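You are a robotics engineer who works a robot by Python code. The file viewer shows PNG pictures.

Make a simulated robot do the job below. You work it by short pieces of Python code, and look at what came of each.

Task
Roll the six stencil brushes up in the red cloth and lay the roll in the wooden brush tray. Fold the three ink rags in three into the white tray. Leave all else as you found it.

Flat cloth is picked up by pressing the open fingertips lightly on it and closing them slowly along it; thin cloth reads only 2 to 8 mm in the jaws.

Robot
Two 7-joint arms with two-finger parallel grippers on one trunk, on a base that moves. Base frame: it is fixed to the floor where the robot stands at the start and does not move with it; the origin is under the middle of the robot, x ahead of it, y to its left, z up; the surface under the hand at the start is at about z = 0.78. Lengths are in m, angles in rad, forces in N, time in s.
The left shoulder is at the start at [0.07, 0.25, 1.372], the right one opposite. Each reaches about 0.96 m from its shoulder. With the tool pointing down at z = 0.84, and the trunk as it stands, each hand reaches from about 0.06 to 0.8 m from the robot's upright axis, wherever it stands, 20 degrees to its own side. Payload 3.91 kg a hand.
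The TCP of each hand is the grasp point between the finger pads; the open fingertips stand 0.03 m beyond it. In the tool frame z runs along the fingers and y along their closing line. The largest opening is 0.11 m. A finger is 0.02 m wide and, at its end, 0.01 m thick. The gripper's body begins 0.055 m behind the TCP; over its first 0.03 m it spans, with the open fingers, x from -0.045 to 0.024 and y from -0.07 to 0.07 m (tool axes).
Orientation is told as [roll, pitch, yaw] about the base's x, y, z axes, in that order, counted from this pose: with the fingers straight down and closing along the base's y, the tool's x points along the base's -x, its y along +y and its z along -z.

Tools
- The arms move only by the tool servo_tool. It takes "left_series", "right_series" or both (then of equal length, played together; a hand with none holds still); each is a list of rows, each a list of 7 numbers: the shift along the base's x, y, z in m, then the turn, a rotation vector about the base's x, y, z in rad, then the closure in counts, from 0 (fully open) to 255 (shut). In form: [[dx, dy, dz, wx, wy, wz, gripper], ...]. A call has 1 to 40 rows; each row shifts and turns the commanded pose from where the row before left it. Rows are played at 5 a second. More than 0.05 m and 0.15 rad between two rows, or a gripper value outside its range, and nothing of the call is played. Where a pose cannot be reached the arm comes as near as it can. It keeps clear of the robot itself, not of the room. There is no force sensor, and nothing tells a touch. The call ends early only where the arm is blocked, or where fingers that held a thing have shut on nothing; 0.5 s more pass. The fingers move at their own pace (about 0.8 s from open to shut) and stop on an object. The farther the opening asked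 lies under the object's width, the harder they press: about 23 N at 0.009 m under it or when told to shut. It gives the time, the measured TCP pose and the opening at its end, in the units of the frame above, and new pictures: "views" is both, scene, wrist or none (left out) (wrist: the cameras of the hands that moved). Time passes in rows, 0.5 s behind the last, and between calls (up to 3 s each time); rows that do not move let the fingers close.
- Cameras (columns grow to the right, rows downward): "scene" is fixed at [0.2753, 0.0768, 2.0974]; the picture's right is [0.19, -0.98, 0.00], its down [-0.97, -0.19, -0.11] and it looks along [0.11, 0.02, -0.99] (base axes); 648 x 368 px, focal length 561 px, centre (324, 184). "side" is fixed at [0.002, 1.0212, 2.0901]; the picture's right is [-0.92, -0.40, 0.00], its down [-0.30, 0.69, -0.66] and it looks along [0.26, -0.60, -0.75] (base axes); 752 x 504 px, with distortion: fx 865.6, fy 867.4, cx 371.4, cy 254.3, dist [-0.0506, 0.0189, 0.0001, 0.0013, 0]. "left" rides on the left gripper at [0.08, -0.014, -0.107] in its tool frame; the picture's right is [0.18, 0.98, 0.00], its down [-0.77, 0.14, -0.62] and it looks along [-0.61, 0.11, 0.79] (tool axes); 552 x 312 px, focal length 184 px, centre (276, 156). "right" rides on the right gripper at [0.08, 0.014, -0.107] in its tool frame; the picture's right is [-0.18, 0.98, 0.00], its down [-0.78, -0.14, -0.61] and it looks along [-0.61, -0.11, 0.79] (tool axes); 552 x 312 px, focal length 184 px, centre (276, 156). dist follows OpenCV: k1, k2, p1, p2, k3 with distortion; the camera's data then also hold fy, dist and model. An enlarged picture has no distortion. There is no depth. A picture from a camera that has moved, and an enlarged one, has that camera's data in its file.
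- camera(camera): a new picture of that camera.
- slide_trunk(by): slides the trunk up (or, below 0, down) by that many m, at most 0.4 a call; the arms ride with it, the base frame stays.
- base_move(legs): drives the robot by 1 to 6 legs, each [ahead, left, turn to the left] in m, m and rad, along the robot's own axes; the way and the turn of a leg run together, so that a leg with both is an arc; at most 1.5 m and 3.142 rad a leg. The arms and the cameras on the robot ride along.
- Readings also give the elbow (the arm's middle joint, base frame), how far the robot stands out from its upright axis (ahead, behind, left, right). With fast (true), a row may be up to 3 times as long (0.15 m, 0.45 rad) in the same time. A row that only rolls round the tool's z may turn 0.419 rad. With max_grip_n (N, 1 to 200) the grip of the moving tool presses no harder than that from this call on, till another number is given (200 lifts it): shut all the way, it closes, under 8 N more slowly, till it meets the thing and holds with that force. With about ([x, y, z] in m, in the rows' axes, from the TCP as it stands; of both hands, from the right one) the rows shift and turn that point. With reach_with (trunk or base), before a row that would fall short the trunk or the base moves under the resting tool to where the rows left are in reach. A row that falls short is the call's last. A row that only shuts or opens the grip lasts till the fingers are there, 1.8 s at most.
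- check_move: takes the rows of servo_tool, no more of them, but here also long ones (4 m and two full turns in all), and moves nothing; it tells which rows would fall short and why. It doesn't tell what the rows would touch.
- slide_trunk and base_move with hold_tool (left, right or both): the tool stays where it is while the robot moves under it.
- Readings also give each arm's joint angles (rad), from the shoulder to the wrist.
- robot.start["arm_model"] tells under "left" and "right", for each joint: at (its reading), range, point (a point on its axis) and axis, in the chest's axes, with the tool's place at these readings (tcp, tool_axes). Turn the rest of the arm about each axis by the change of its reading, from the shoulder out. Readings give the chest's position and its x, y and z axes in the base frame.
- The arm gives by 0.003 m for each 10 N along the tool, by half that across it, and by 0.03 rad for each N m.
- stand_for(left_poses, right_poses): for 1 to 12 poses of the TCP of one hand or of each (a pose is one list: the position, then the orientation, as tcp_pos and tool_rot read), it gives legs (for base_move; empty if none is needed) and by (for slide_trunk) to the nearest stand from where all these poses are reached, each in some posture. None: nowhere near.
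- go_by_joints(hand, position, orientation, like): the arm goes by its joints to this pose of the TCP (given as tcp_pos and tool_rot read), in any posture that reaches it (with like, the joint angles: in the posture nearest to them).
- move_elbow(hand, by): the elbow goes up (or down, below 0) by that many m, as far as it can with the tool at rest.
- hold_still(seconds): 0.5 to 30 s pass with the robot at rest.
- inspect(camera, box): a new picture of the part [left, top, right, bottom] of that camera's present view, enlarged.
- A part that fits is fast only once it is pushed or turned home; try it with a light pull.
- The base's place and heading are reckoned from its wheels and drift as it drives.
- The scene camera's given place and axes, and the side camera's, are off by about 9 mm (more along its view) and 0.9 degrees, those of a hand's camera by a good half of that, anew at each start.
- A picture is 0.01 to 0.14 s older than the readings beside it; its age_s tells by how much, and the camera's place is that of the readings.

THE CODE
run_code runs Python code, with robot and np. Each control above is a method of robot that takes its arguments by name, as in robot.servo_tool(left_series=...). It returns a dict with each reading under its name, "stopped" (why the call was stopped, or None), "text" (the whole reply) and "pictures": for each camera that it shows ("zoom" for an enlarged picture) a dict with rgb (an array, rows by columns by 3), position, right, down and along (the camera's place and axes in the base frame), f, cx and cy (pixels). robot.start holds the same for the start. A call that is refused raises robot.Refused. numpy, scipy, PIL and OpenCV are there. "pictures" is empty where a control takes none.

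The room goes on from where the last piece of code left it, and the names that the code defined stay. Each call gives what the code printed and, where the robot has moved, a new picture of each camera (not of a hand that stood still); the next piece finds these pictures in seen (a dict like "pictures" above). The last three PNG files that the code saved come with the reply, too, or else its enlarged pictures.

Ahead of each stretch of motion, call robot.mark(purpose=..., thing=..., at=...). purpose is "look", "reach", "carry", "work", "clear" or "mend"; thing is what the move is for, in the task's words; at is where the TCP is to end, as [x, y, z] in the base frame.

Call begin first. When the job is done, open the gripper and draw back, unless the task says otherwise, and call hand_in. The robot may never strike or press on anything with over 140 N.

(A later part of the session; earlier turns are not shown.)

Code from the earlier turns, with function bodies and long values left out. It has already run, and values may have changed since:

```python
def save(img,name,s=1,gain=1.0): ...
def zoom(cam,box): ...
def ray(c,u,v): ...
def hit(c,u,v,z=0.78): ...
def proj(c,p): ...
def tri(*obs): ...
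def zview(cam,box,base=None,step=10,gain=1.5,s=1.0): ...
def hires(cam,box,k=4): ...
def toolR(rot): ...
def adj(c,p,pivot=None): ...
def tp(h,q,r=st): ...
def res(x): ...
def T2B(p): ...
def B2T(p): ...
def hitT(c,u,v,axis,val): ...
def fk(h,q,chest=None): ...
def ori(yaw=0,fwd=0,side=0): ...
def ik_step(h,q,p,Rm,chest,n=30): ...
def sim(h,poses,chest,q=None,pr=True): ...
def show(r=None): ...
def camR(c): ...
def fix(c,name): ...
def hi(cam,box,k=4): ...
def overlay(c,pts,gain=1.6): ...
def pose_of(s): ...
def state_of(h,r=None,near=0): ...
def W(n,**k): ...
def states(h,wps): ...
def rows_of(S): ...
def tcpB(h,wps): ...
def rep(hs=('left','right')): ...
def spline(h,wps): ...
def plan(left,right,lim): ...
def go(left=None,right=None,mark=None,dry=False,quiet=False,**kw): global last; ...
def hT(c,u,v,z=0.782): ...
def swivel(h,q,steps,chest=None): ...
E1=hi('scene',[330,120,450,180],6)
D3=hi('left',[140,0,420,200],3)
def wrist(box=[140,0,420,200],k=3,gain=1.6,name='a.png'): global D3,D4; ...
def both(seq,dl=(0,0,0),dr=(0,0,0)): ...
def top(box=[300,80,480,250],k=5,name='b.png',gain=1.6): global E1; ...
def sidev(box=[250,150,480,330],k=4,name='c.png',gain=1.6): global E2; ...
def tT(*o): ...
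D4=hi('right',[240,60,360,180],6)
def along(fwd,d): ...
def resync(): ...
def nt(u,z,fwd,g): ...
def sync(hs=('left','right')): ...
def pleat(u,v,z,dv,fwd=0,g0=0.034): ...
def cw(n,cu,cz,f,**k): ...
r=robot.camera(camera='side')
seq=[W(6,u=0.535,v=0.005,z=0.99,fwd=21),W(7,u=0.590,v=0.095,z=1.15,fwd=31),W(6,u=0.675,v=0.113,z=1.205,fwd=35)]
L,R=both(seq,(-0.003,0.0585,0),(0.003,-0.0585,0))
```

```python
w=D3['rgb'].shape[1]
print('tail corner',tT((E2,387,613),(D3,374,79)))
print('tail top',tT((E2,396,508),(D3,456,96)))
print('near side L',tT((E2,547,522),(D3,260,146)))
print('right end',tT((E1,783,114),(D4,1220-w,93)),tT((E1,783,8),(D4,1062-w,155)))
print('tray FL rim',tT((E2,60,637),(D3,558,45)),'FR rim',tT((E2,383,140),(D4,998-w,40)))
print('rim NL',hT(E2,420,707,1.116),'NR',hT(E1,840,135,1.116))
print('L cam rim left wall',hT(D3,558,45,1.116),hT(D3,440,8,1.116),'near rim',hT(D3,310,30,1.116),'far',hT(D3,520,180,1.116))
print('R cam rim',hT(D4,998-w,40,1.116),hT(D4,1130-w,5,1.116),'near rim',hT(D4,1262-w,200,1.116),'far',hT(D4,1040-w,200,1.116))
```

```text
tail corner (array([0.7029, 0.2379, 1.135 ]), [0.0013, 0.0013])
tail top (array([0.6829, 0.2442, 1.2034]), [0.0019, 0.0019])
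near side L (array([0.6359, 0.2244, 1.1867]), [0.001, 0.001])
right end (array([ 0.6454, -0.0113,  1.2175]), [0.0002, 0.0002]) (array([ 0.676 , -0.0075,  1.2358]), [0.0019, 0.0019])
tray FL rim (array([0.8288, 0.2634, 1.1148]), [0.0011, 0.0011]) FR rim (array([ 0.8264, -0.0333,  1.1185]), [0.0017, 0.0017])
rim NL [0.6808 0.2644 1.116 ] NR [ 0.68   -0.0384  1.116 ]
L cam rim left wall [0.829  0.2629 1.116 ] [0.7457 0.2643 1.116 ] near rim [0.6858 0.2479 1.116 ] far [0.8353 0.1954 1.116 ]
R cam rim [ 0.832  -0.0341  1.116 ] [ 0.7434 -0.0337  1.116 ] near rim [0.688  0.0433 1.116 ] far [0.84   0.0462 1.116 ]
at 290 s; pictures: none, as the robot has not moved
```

```python
seq=[W(3,u=0.703,v=0.1115,z=1.172,fwd=35),W(3,u=0.732,z=1.147),W(3,u=0.757,z=1.127,fwd=37),W(4,u=0.772,z=1.109,fwd=42)]
L,R=both(seq,(-0.003,0.0585,0),(0.003,-0.0585,0))
go(left=L,right=R,mark=('carry','roll'))
wrist([120,0,430,190],2.5,1.8);sidev([60,100,260,290],5)
```

```text
t=292.8 left tip [0.7668 0.1719 1.119 ] ang [-89.6  42.8  -0.2] open 0.0127 err mm [-2.2  1.9 10. ] elbow [0.45 0.5  1.24] q [ 1.16  0.59 -1.24  1.65  0.56 -1.38 -0.39] chest 1.3722
t=292.8 right tip [0.7707 0.055  1.1199] ang [90.2 42.7  0. ] open 0.0135 err mm [-4.3  2.  10.9] elbow [ 0.33 -0.12  1.12] q [ 0.85 -0.17 -0.6   1.29  0.02 -1.4  -1.08] chest 1.3722
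at 295 s; pictures: scene, right, left, side, a.png, c.png
```

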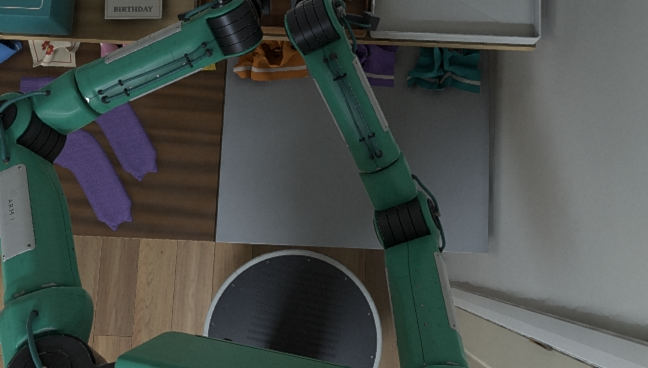

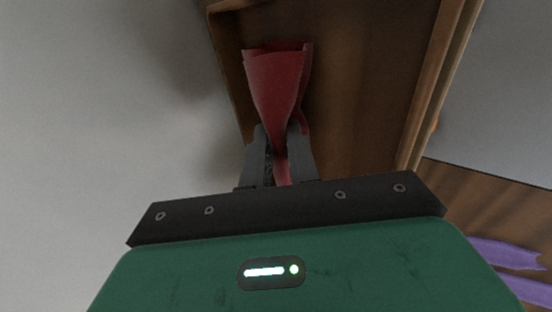

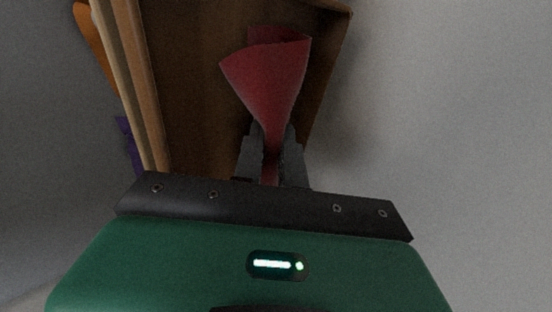

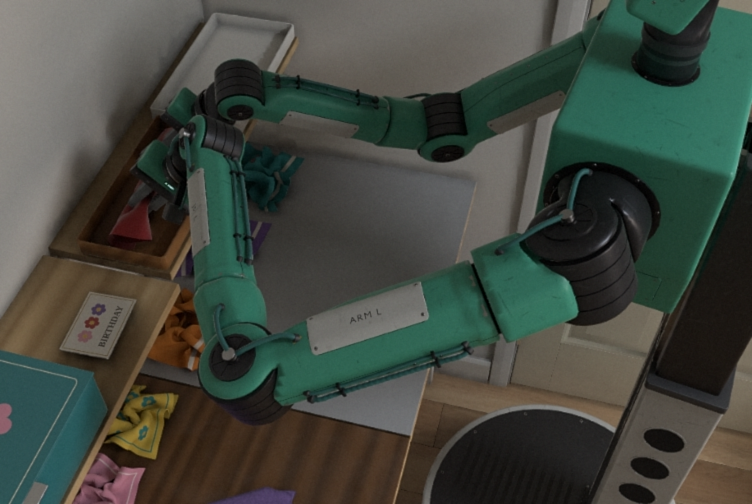

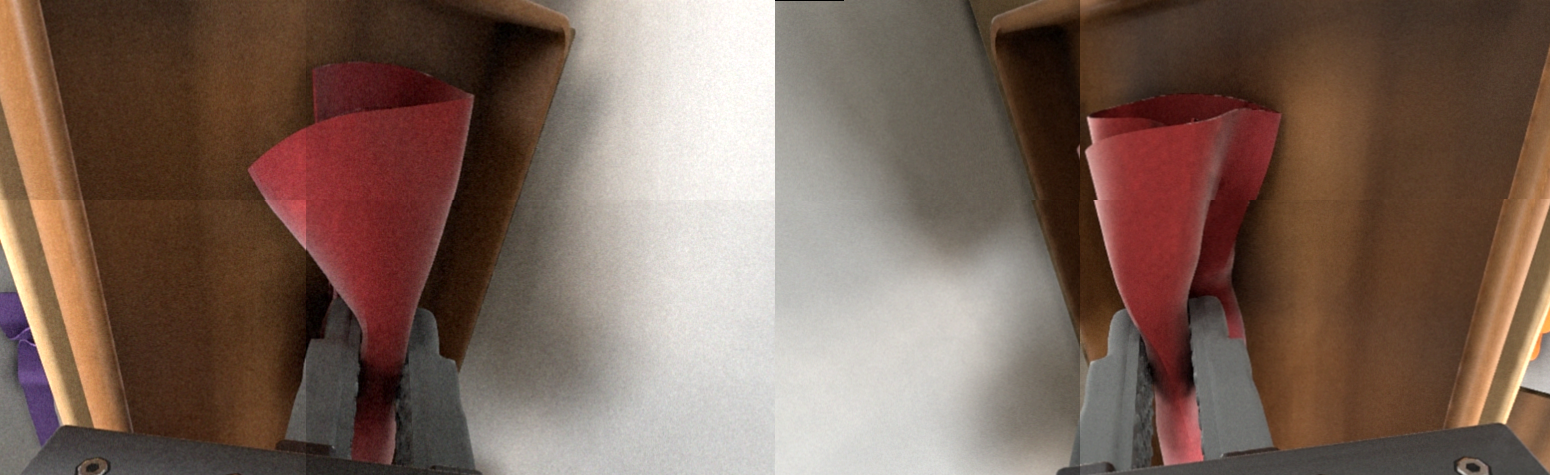

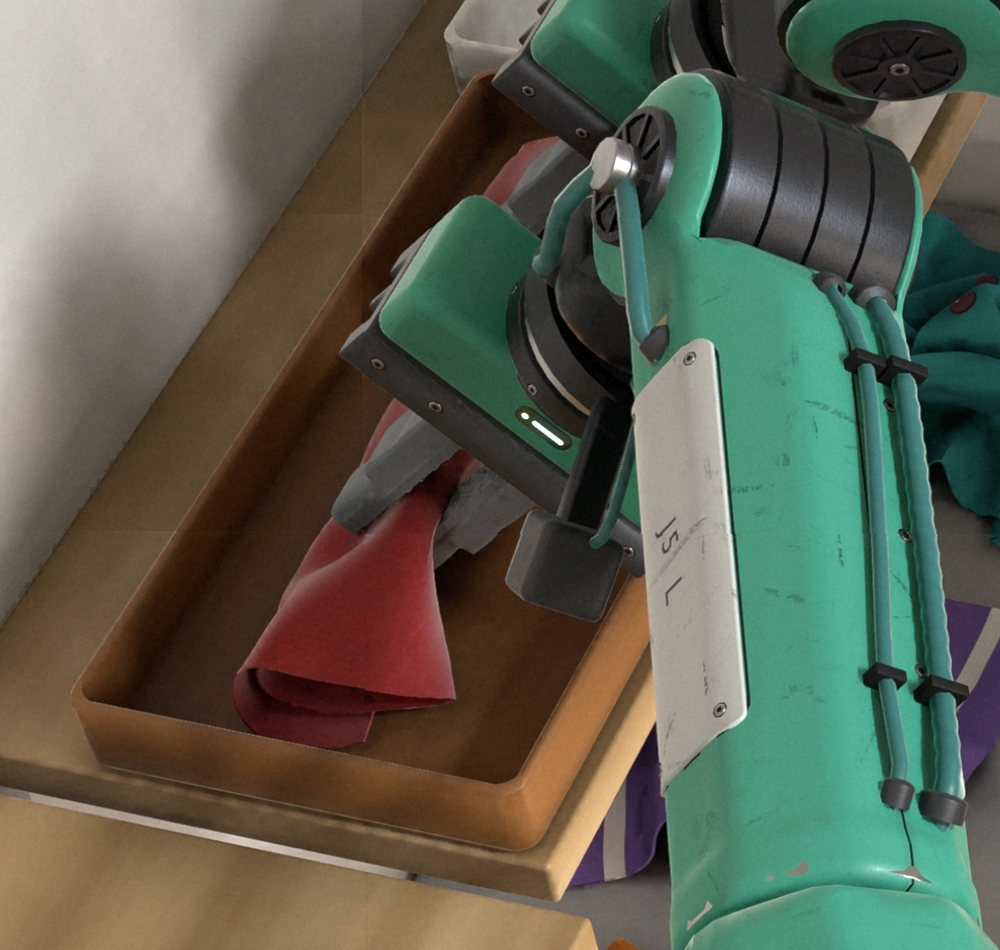

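```python
L=[W(2,u=0.765,z=1.120),W(5,g=0.034,du=-0.008,dz=0.001),W(4,du=-0.030,dz=0.036,g=0.038),W(4,du=-0.045,dz=0.035,dv=0.01,fwd=38)]
R=[W(2,u=0.770,z=1.121),W(5,g=0.034,du=-0.008,dz=0.001),W(4,du=-0.030,dz=0.036,g=0.038),W(4,du=-0.045,dz=0.035,dv=-0.01,fwd=38)]
go(left=L,right=R,mark=('clear','roll'))
wrist([120,0,430,190],2.5,1.8);sidev([60,100,260,290],5)
```

```text
t=302.9 left tip [0.6818 0.1799 1.1919] ang [-89.8  38.1   0. ] open 0.0375 err mm [-0.2 -0.1 -0.1] elbow [0.45 0.53 1.27] q [ 1.24  0.66 -1.17  1.94  0.74 -1.66 -0.32] chest 1.3713
t=302.9 right tip [0.6868 0.0425 1.1934] ang [90.  38.  -0.1] open 0.037 err mm [-0.2 -0.5  0.4] elbow [ 0.33 -0.12  1.12] q [ 0.83 -0.15 -0.57  1.63  0.05 -1.8  -1.1 ] chest 1.3713
at 303 s; pictures: scene, right, left, side, a.png, c.png
```

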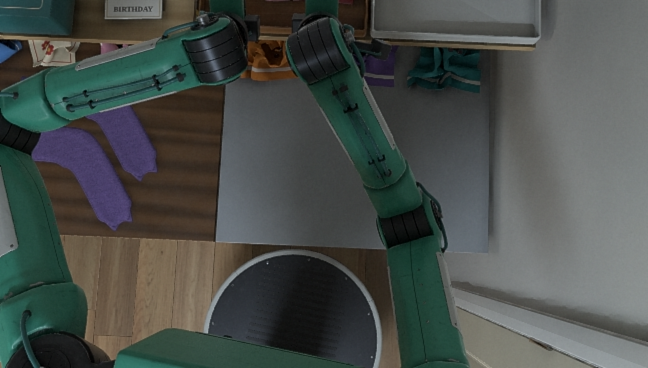

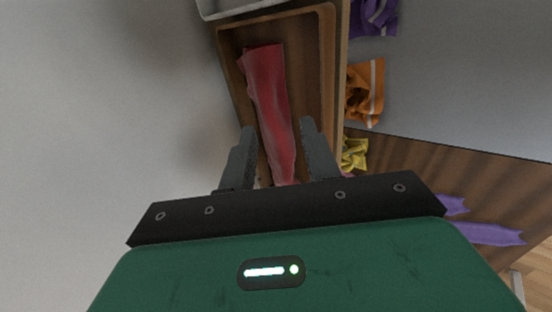

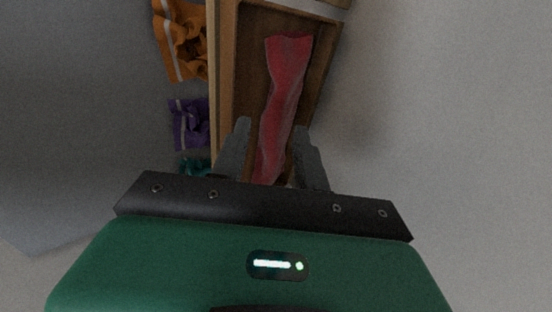

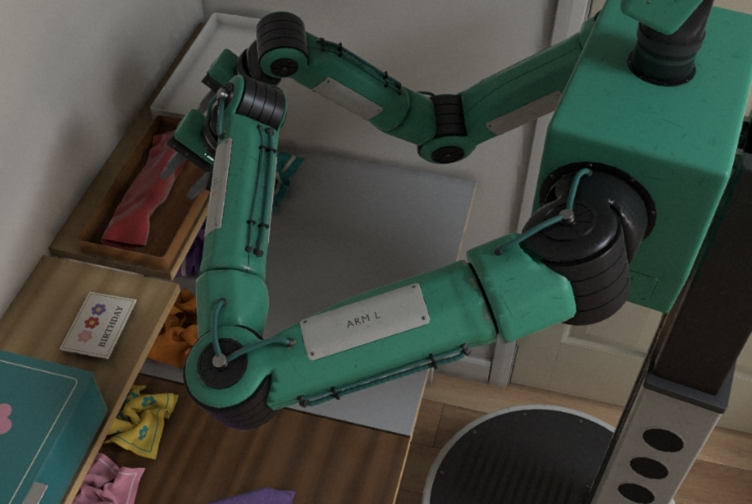

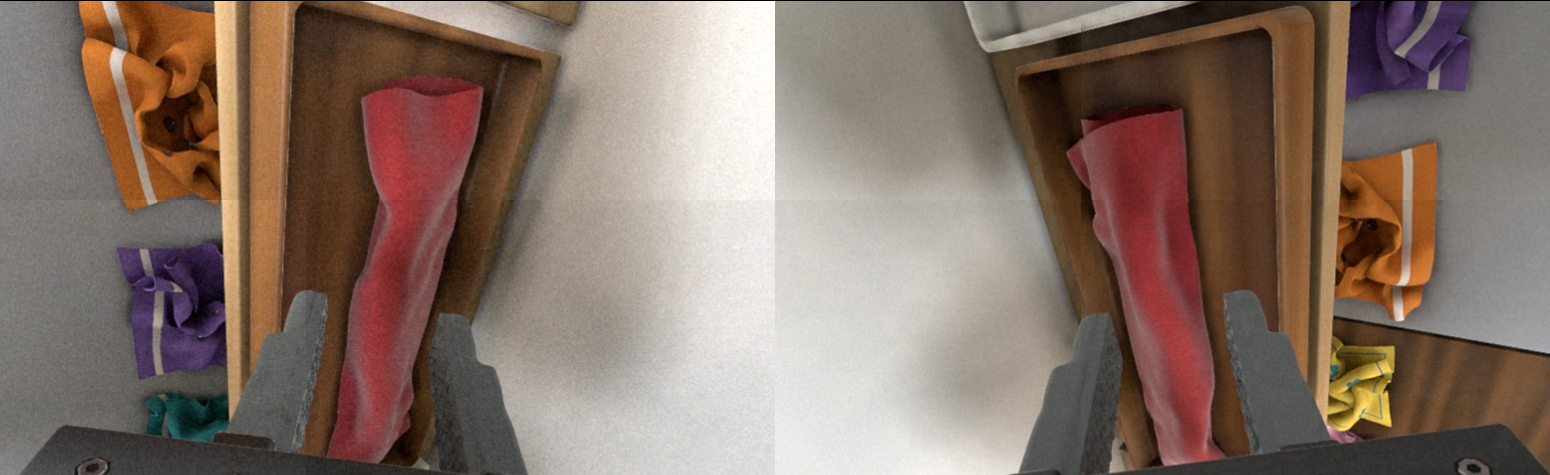

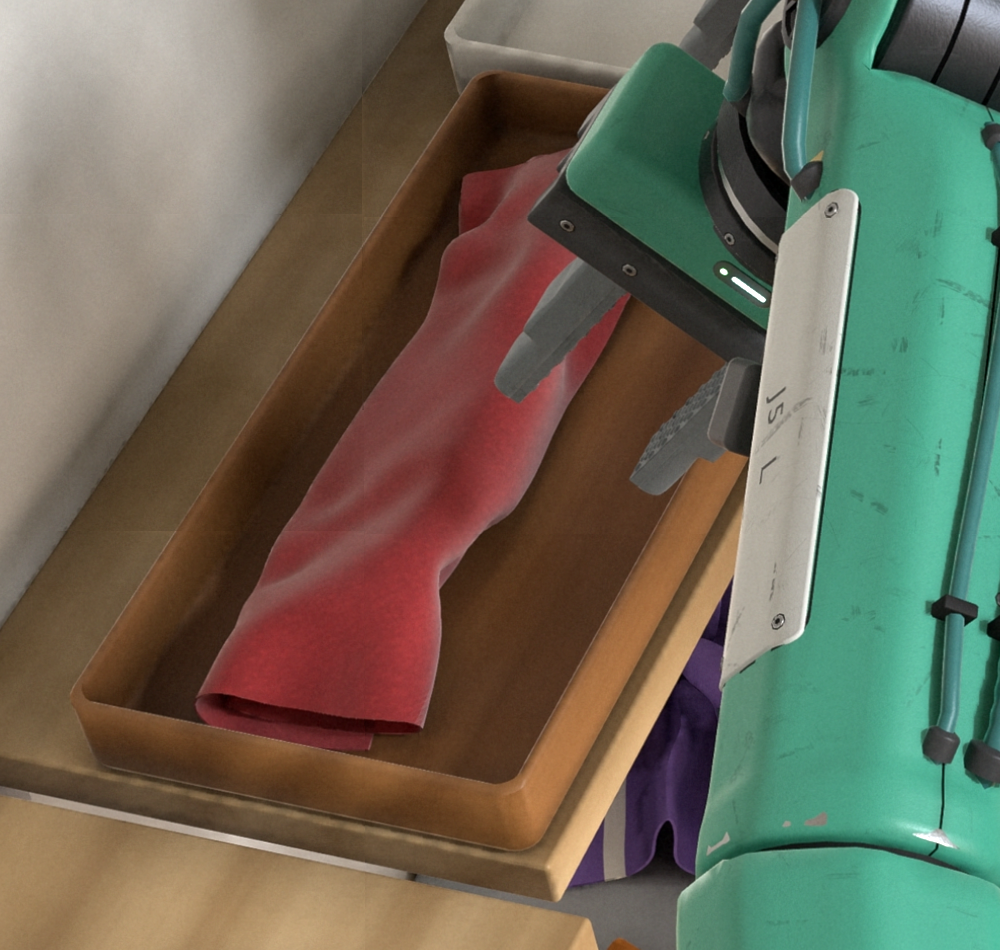

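```python
A=hi('left',[145,0,225,200],5);B=hi('right',[330,0,410,200],5)
save(np.hstack([A['rgb'],B['rgb']]),'a.png',1,2.0)
top([395,35,495,100],9,gain=2.0);sidev([140,130,320,380],4)
```

```text
at 303 s; pictures: a.png, b.png, c.png
```

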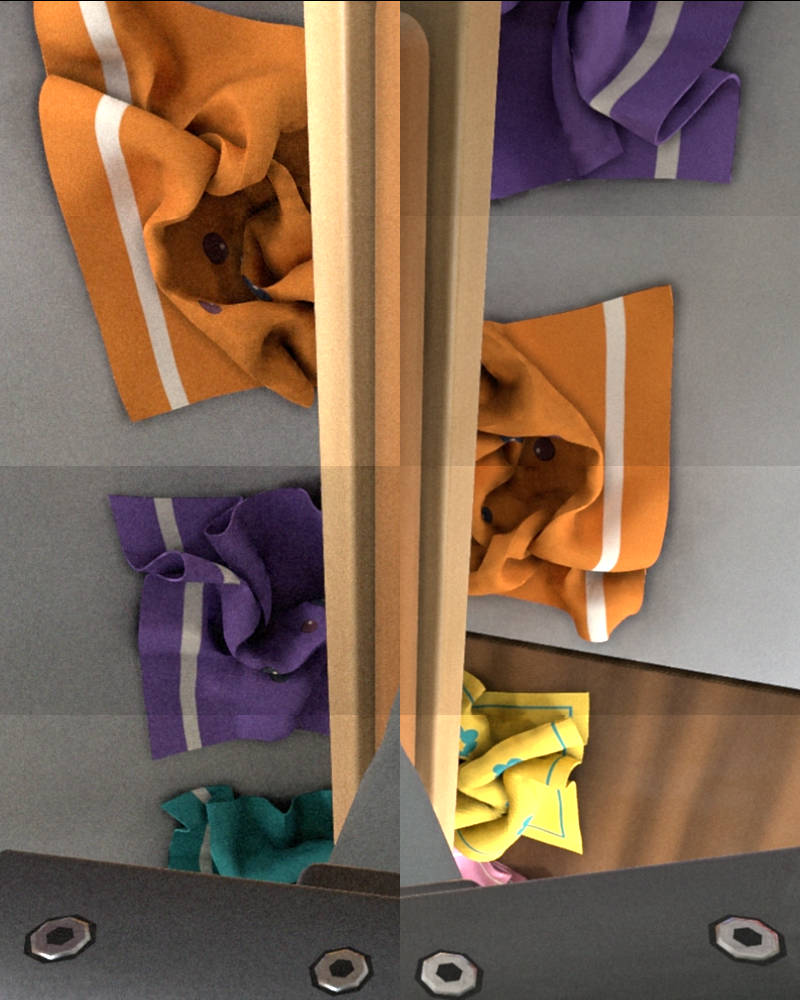

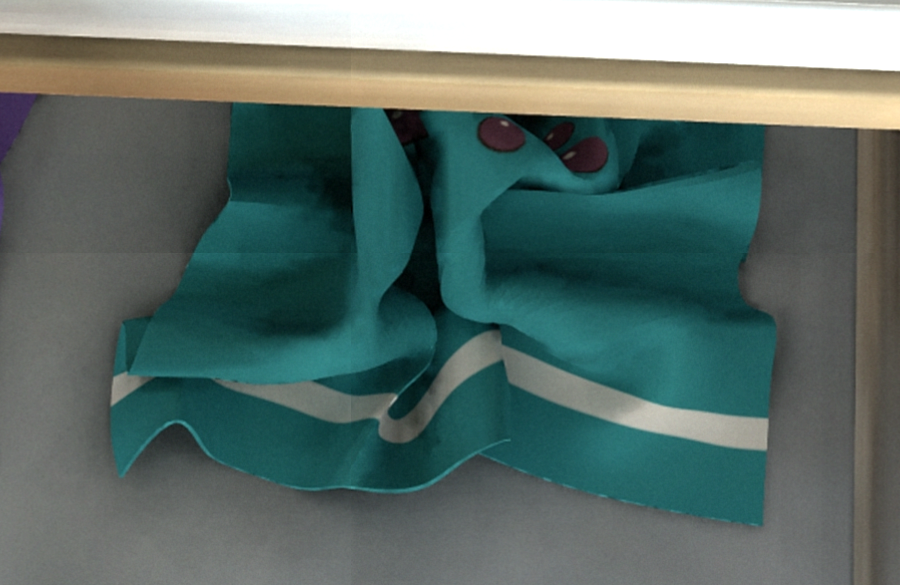

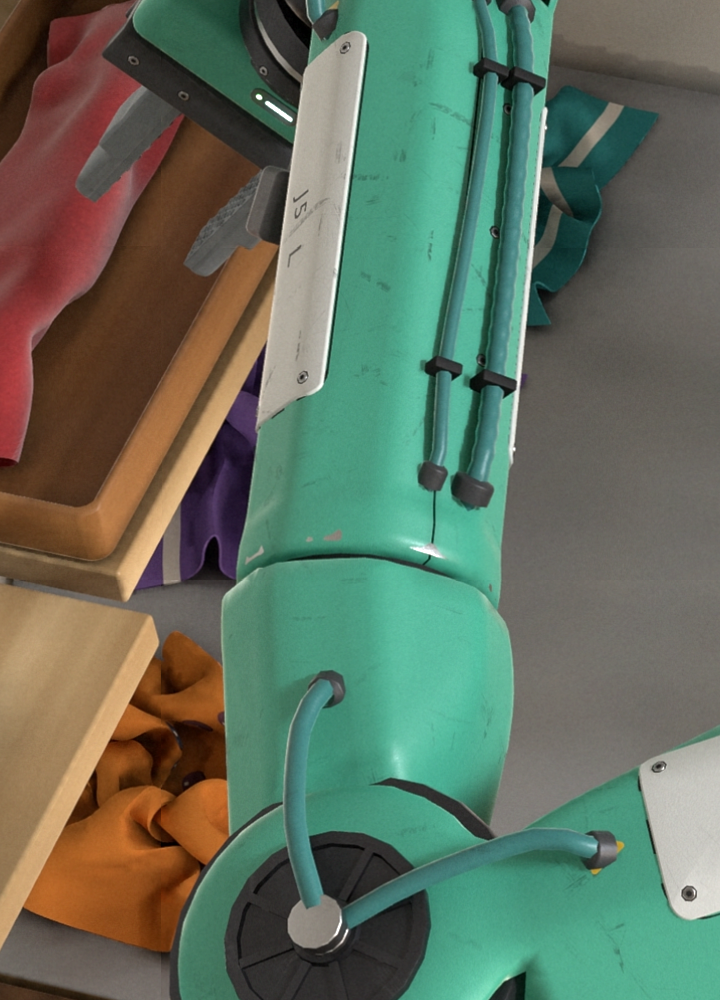

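```python
L=[W(3,u=0.625,v=0.165,z=1.17,fwd=37,g=0.03),W(7,u=0.590,v=0.085,z=0.96,fwd=35,g=0.0),W(5,u=0.635,v=0.040,z=0.845),W(3,u=0.675,v=0.031,z=0.812)]
R=[W(3,u=0.630,v=0.025,z=1.17,fwd=37,g=0.03),W(7,u=0.593,v=-0.060,z=0.96,fwd=35,g=0.0),W(5,u=0.637,v=-0.106,z=0.845),W(3,u=0.677,v=-0.114,z=0.812)]
go(left=L,right=R,mark=('reach','purple ink rag'))
wrist([150,20,450,190],2.6,2.0);top([290,30,430,130],7);sidev([150,170,300,310],6)
```

```text
t=307.5 left tip [0.6752 0.0305 0.8111] ang [-89.8  35.2   0.2] open 0.0 err mm [ 0.2 -0.5 -0.9] elbow [0.41 0.35 1.12] q [ 0.87  0.18 -1.5   1.17  0.29 -1.12 -0.09] chest 1.3724
t=307.5 right tip [ 0.6765 -0.1146  0.8116] ang [90.  35.  -0.1] open 0.0 err mm [-0.5 -0.6 -0.4] elbow [ 0.19 -0.22  1.02] q [ 0.44  0.15 -0.57  1.24  0.13 -0.97 -1.19] chest 1.3724
at 308 s; pictures: scene, right, left, side, a.png, b.png, c.png
```

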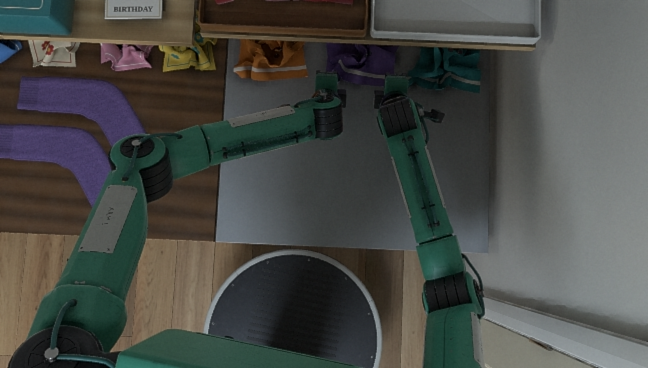

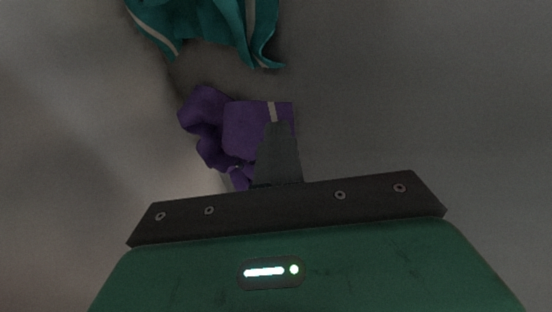

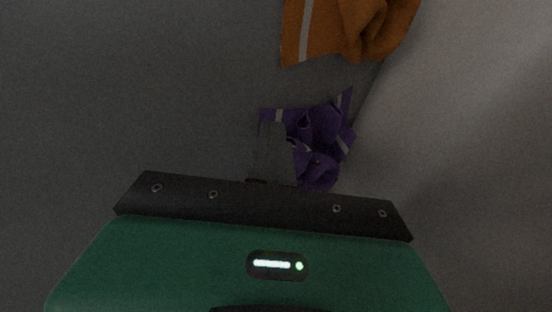

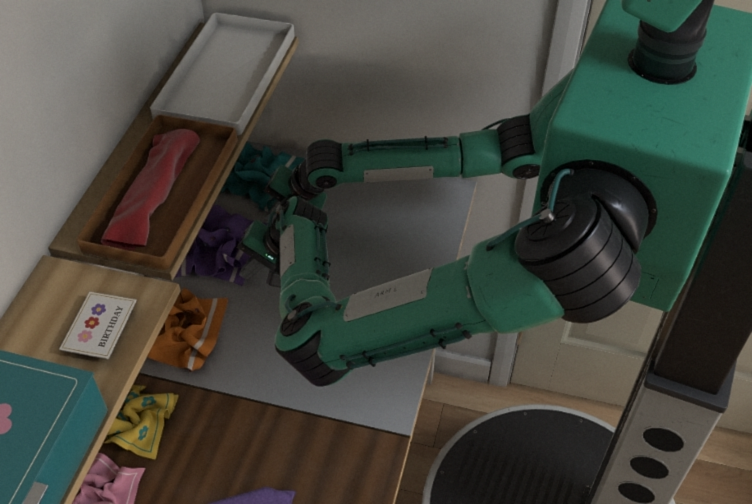

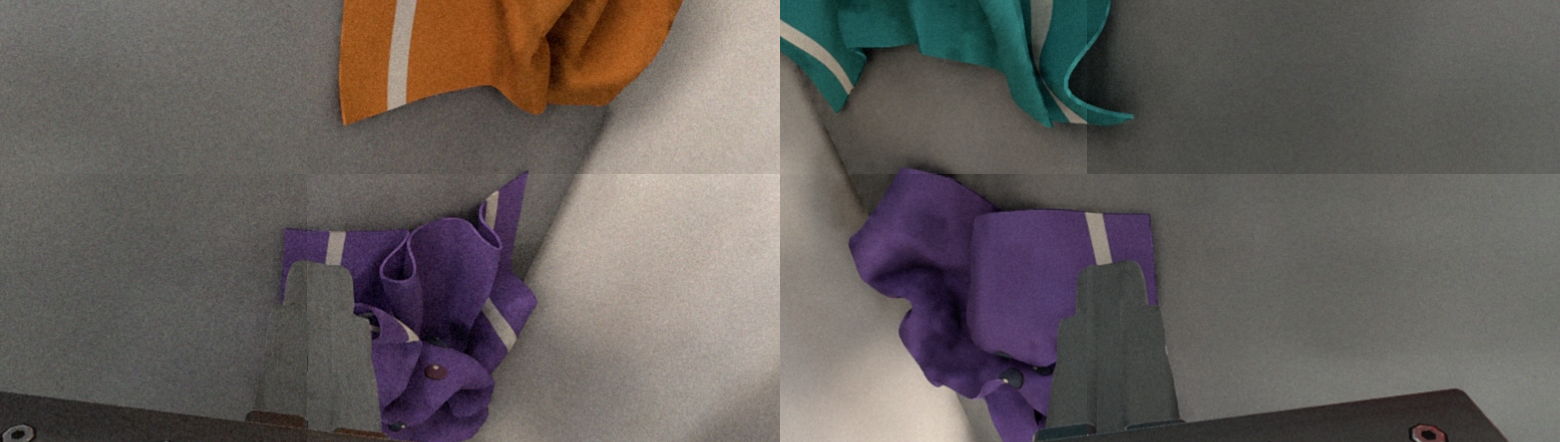

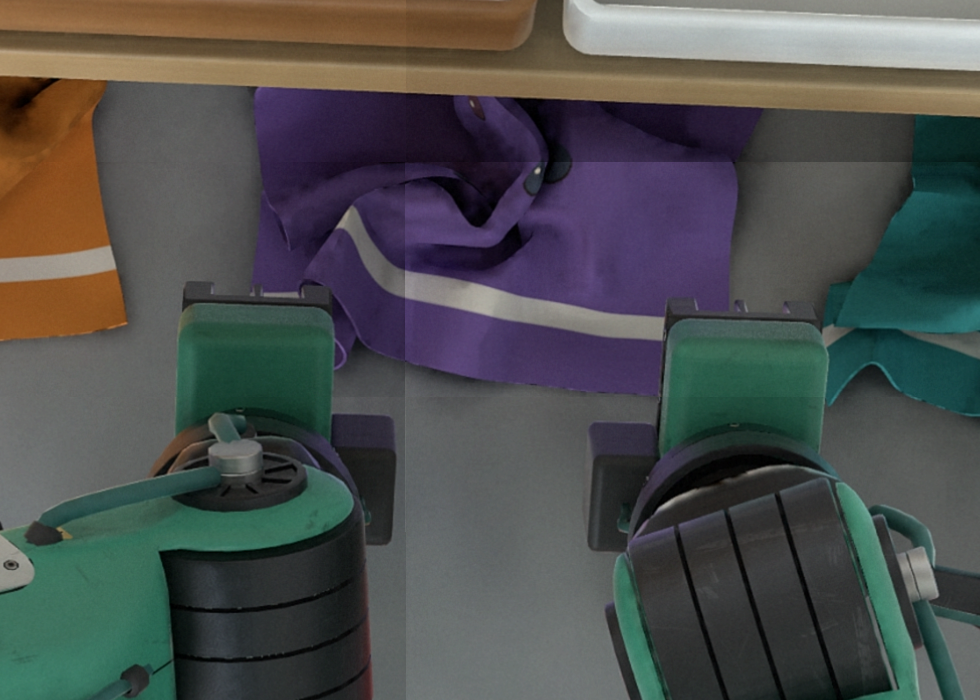

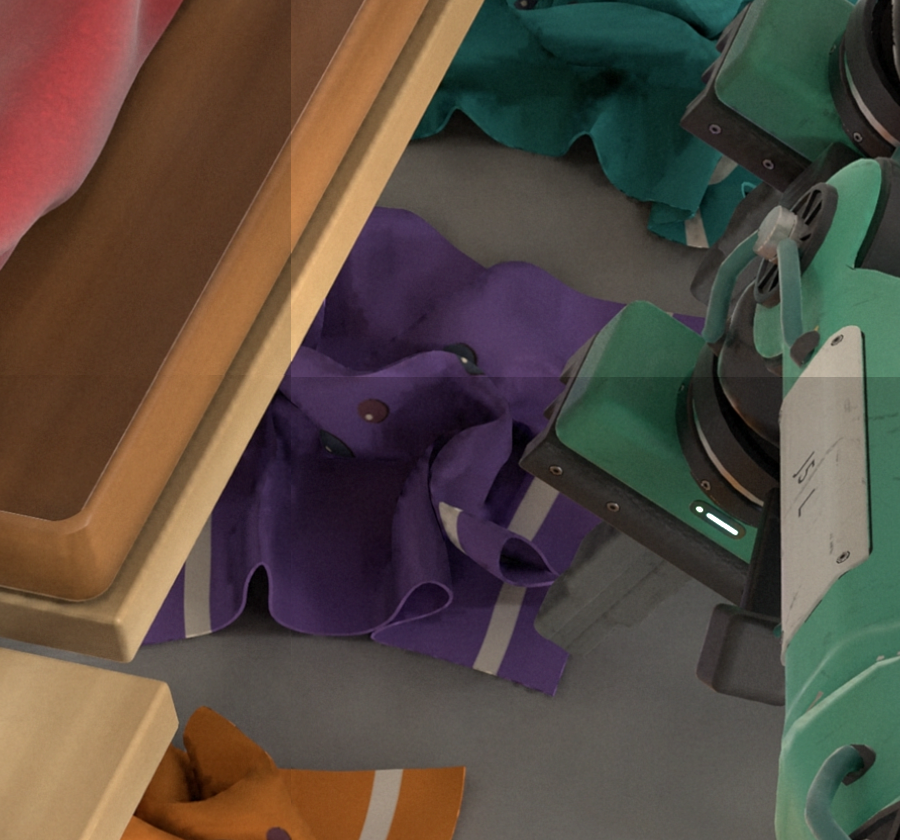

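```python
w=D3['rgb'].shape[1]
print('L corner',hT(D3,285,229,0.782),tT((D3,285,229),(E2,555,694)))
print('R corner',hT(D4,1149-w,214,0.782))
pts=[((285,229),(555,694)),((410,231),(373,636)),((381,272),(428,583)),((412,278),(451,600)),((409,232),(400,628)),((460,219),(320,633)),((497,249),(262,566)),((485,203),(235,622)),((528,170),(145,644))]
P=[]
for a,b in pts:
    p,e=tT((D3,*a),(E2,*b));P.append(p);print(p,e)
P=np.array(P);print('len',np.linalg.norm(np.diff(P,axis=0),axis=1).sum())
print('stripe',hT(D3,330,232,0.782),hT(D3,346,232,0.782))
print('loop foot',hT(E2,572,652,0.782),'loop top',hT(E2,557,580,0.81))
sidev([50,0,310,290],3.3)
```

```text
L corner [0.6802 0.0373 0.782 ] (array([0.6832, 0.0354, 0.7754]), [0.0017, 0.0017])
R corner [ 0.6798 -0.1273  0.782 ]
[0.6832 0.0354 0.7754] [0.0017, 0.0017]
[0.7467 0.0308 0.7813] [0.002, 0.002]
[0.7355 0.0098 0.7832] [0.0007, 0.0007]
[0.712  0.0355 0.8175] [0.0036, 0.0036]
[0.7337 0.0359 0.7929] [0.0006, 0.0006]
[0.7578 0.0433 0.7959] [0.0032, 0.0032]
[0.7817 0.0295 0.8052] [0.0022, 0.0022]
[0.7903 0.0409 0.7852] [0.0007, 0.0007]
[0.8157 0.0559 0.7845] [0.0011, 0.0011]
len 0.27775872682715186
stripe [0.7014 0.0337 0.782 ] [0.7097 0.0328 0.782 ]
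loop foot [0.6802 0.0242 0.782 ] loop top [0.6843 0.018  0.81  ]
at 308 s; pictures: c.png
```

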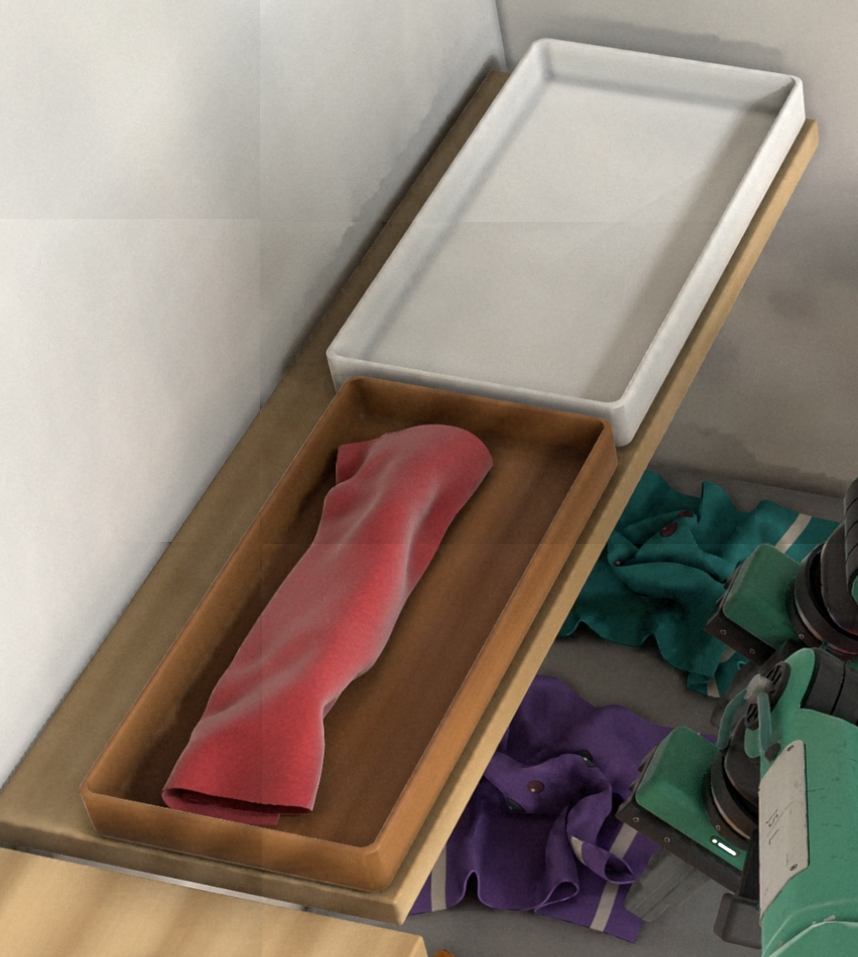

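```python
sync()
L=[W(2,u=0.698,v=0.0335,z=0.797),W(2,u=0.699,z=0.7865),W(3,u=0.672,v=0.038),W(9,u=0.578,v=0.062)]
R=[W(2,u=0.698,v=-0.1145,z=0.796),W(2,u=0.699,z=0.7855),W(3,u=0.672,v=-0.117),W(9,u=0.578,v=-0.141)]
go(left=L,right=R,mark=('work','purple ink rag'))
wrist([150,20,450,190],2.6,2.0);top([290,30,450,160],6);sidev([170,170,370,320],5)
```

```text
t=311.2 left tip [0.5775 0.0621 0.7877] ang [-89.7  35.3   0.1] open 0.0 err mm [-0.5  0.1  1.2] elbow [0.38 0.41 1.09] q [ 0.75  0.3  -1.54  1.44  0.15 -1.25  0.05] chest 1.3718
t=311.2 right tip [ 0.578  -0.1411  0.7871] ang [90.  35.1 -0. ] open 0.0 err mm [-0.  -0.1  1.6] elbow [ 0.1  -0.26  1.  ] q [ 0.21  0.28 -0.55  1.51  0.11 -0.97 -1.16] chest 1.3718
at 311 s; pictures: scene, right, left, side, a.png, b.png, c.png
```

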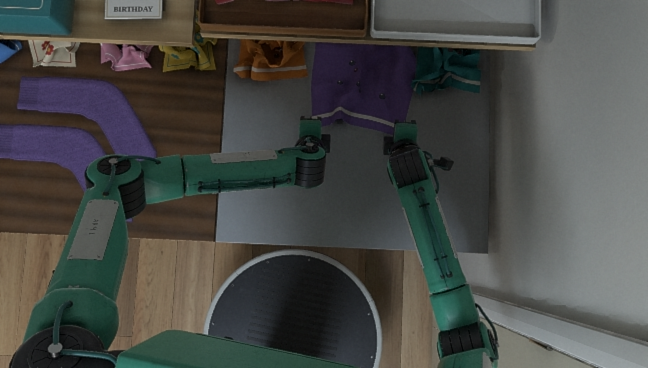

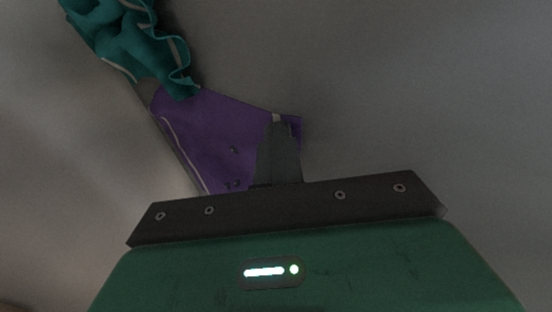

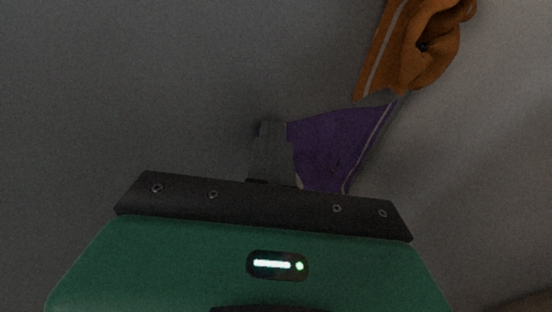

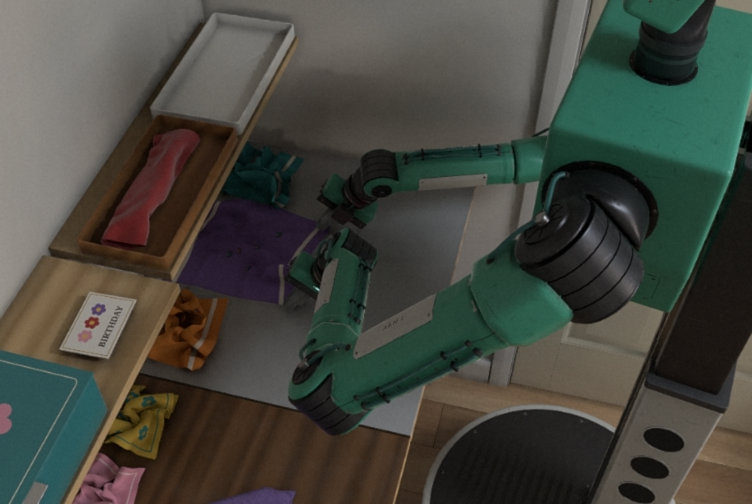

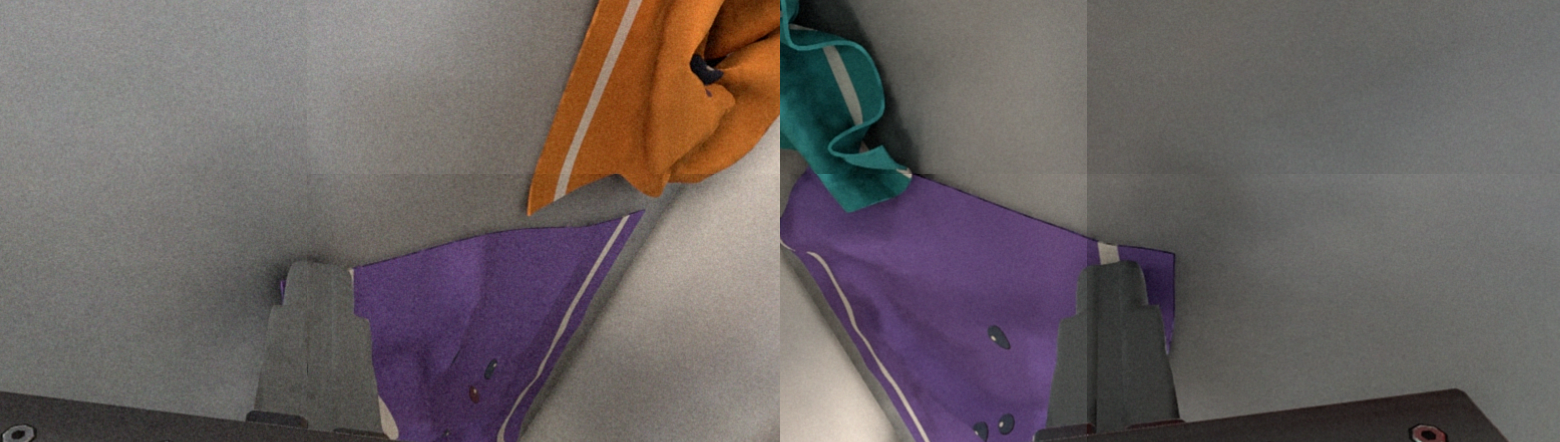

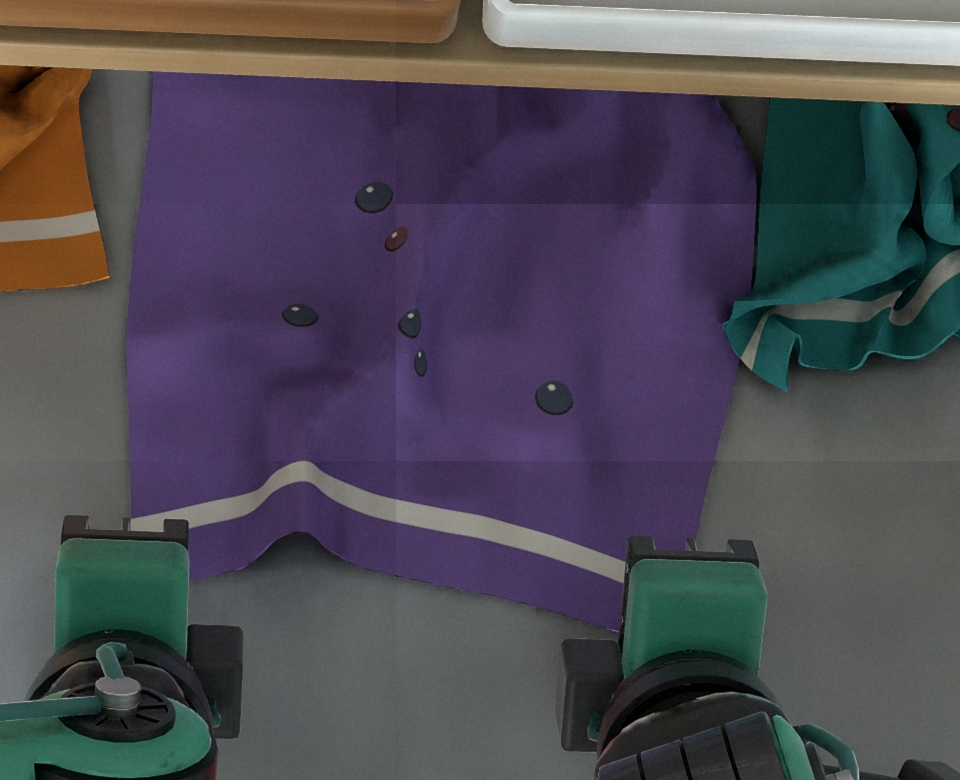

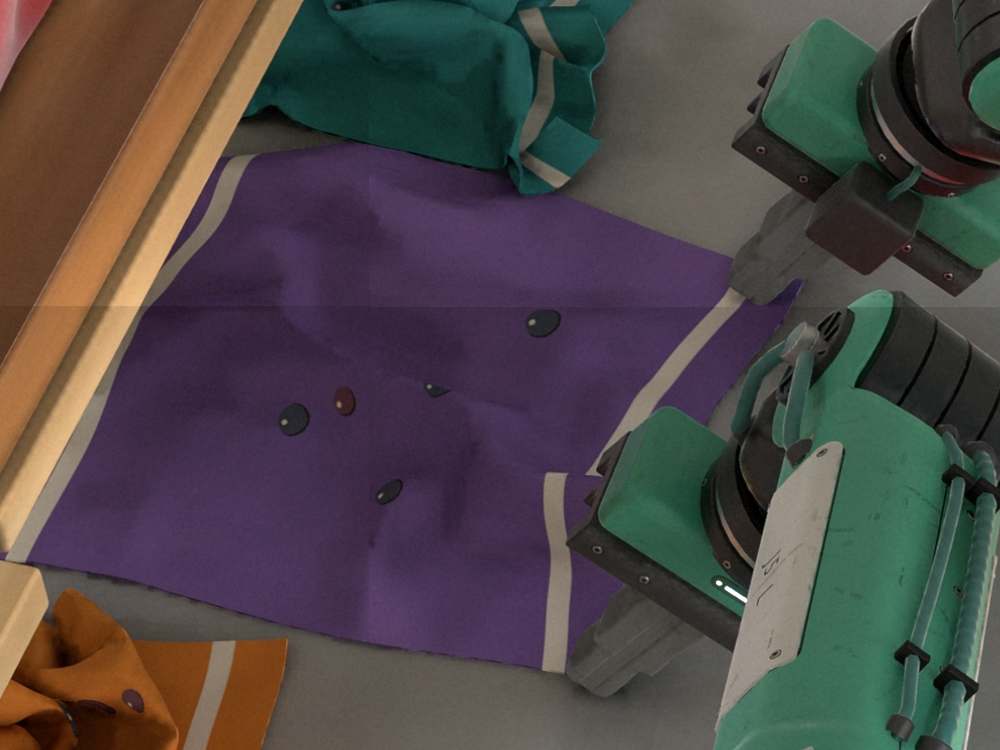

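```python
w=D3['rgb'].shape[1]
print('far L corner',hT(D3,643,211,0.782),'far stripe',hT(D3,626,215,0.782),hT(E2,15,562,0.782),'near stripe',hT(E2,553,671,0.782),hT(D3,351,270,0.782),'near L corner',hT(D3,281,280,0.783))
print('near R corner',hT(D4,1174-w,254,0.782),hT(E2,803,281,0.782),'stripe R',hT(D4,1108-w,243,0.782),'far stripe R',hT(E2,243,155,0.783))
for p in [(153,75),(127,350),(131,520),(757,200),(735,380),(700,540),(720,97)]: print('side',p,hT(E1,*p,0.782))
for p in [(192,580),(240,569),(300,532),(350,565),(450,588),(540,608),(615,631)]: print('edge',p,hT(E1,*p,0.782))
A=hi('left',[235,100,305,150],8);B=hi('right',[255,95,325,145],8);save(np.hstack([A['rgb'],B['rgb']]),'a.png',1,2.5)
```

```text
far L corner [0.8317 0.0645 0.782 ] far stripe [0.8095 0.0639 0.782 ] [0.8135 0.0678 0.782 ] near stripe [0.5936 0.0672 0.782 ] [0.597  0.0624 0.782 ] near L corner [0.5666 0.0644 0.783 ]
near R corner [ 0.5578 -0.1541  0.782 ] [ 0.5576 -0.1513  0.782 ] stripe R [ 0.5818 -0.1546  0.782 ] far stripe R [ 0.8069 -0.162   0.783 ]
side (153, 75) [0.7818 0.064  0.782 ]
side (127, 350) [0.6669 0.0699 0.782 ]
side (131, 520) [0.5974 0.0656 0.782 ]
side (757, 200) [ 0.7384 -0.1813  0.782 ]
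side (735, 380) [ 0.6636 -0.1738  0.782 ]
side (700, 540) [ 0.5976 -0.161   0.782 ]
side (720, 97) [ 0.781  -0.1656  0.782 ]
edge (192, 580) [0.5739 0.0404 0.782 ]
edge (240, 569) [0.5791 0.0215 0.782 ]
edge (300, 532) [ 0.595  -0.0019  0.782 ]
edge (350, 565) [ 0.5823 -0.0222  0.782 ]
edge (450, 588) [ 0.5745 -0.0622  0.782 ]
edge (540, 608) [ 0.5677 -0.0981  0.782 ]
edge (615, 631) [ 0.5595 -0.1281  0.782 ]
at 311 s; pictures: a.png
```

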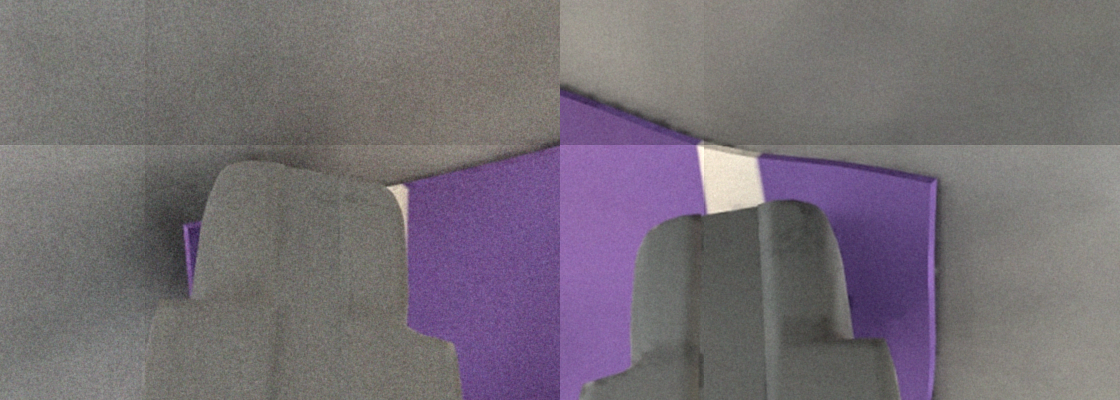

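```python
L=[W(4,dv=0.001),W(2,z=0.803,g=0.012,fwd=31),W(5,u=0.589,v=0.027,z=0.806,fwd=0,side=-8,g=0.034)]
R=[W(4,u=0.583,v=-0.163),W(2,z=0.803,g=0.012,fwd=31),W(5,u=0.587,v=-0.139,z=0.806,fwd=0,side=-16,g=0.034)]
go(left=L,right=R,mark=('reach','purple ink rag'))
wrist([150,20,450,190],2.6,2.0);top([290,30,450,160],6)
```

```text
t=314.0 left tip [0.5884 0.027  0.8069] ang [-90.1  -0.   -8.1] open 0.0328 err mm [-0.6 -0.   0.9] elbow [0.41 0.37 1.12] q [ 0.85  0.23 -1.33  1.19  0.97 -1.23 -0.48] chest 1.3725
t=314.0 right tip [ 0.5876 -0.1392  0.8069] ang [ 89.9   0.1 -16.2] open 0.033 err mm [ 0.6 -0.2  0.9] elbow [ 0.24 -0.21  1.04] q [ 0.56  0.1  -0.66  1.15  0.13 -1.66 -1.2 ] chest 1.3725
at 314 s; pictures: scene, right, left, side, a.png, b.png
```

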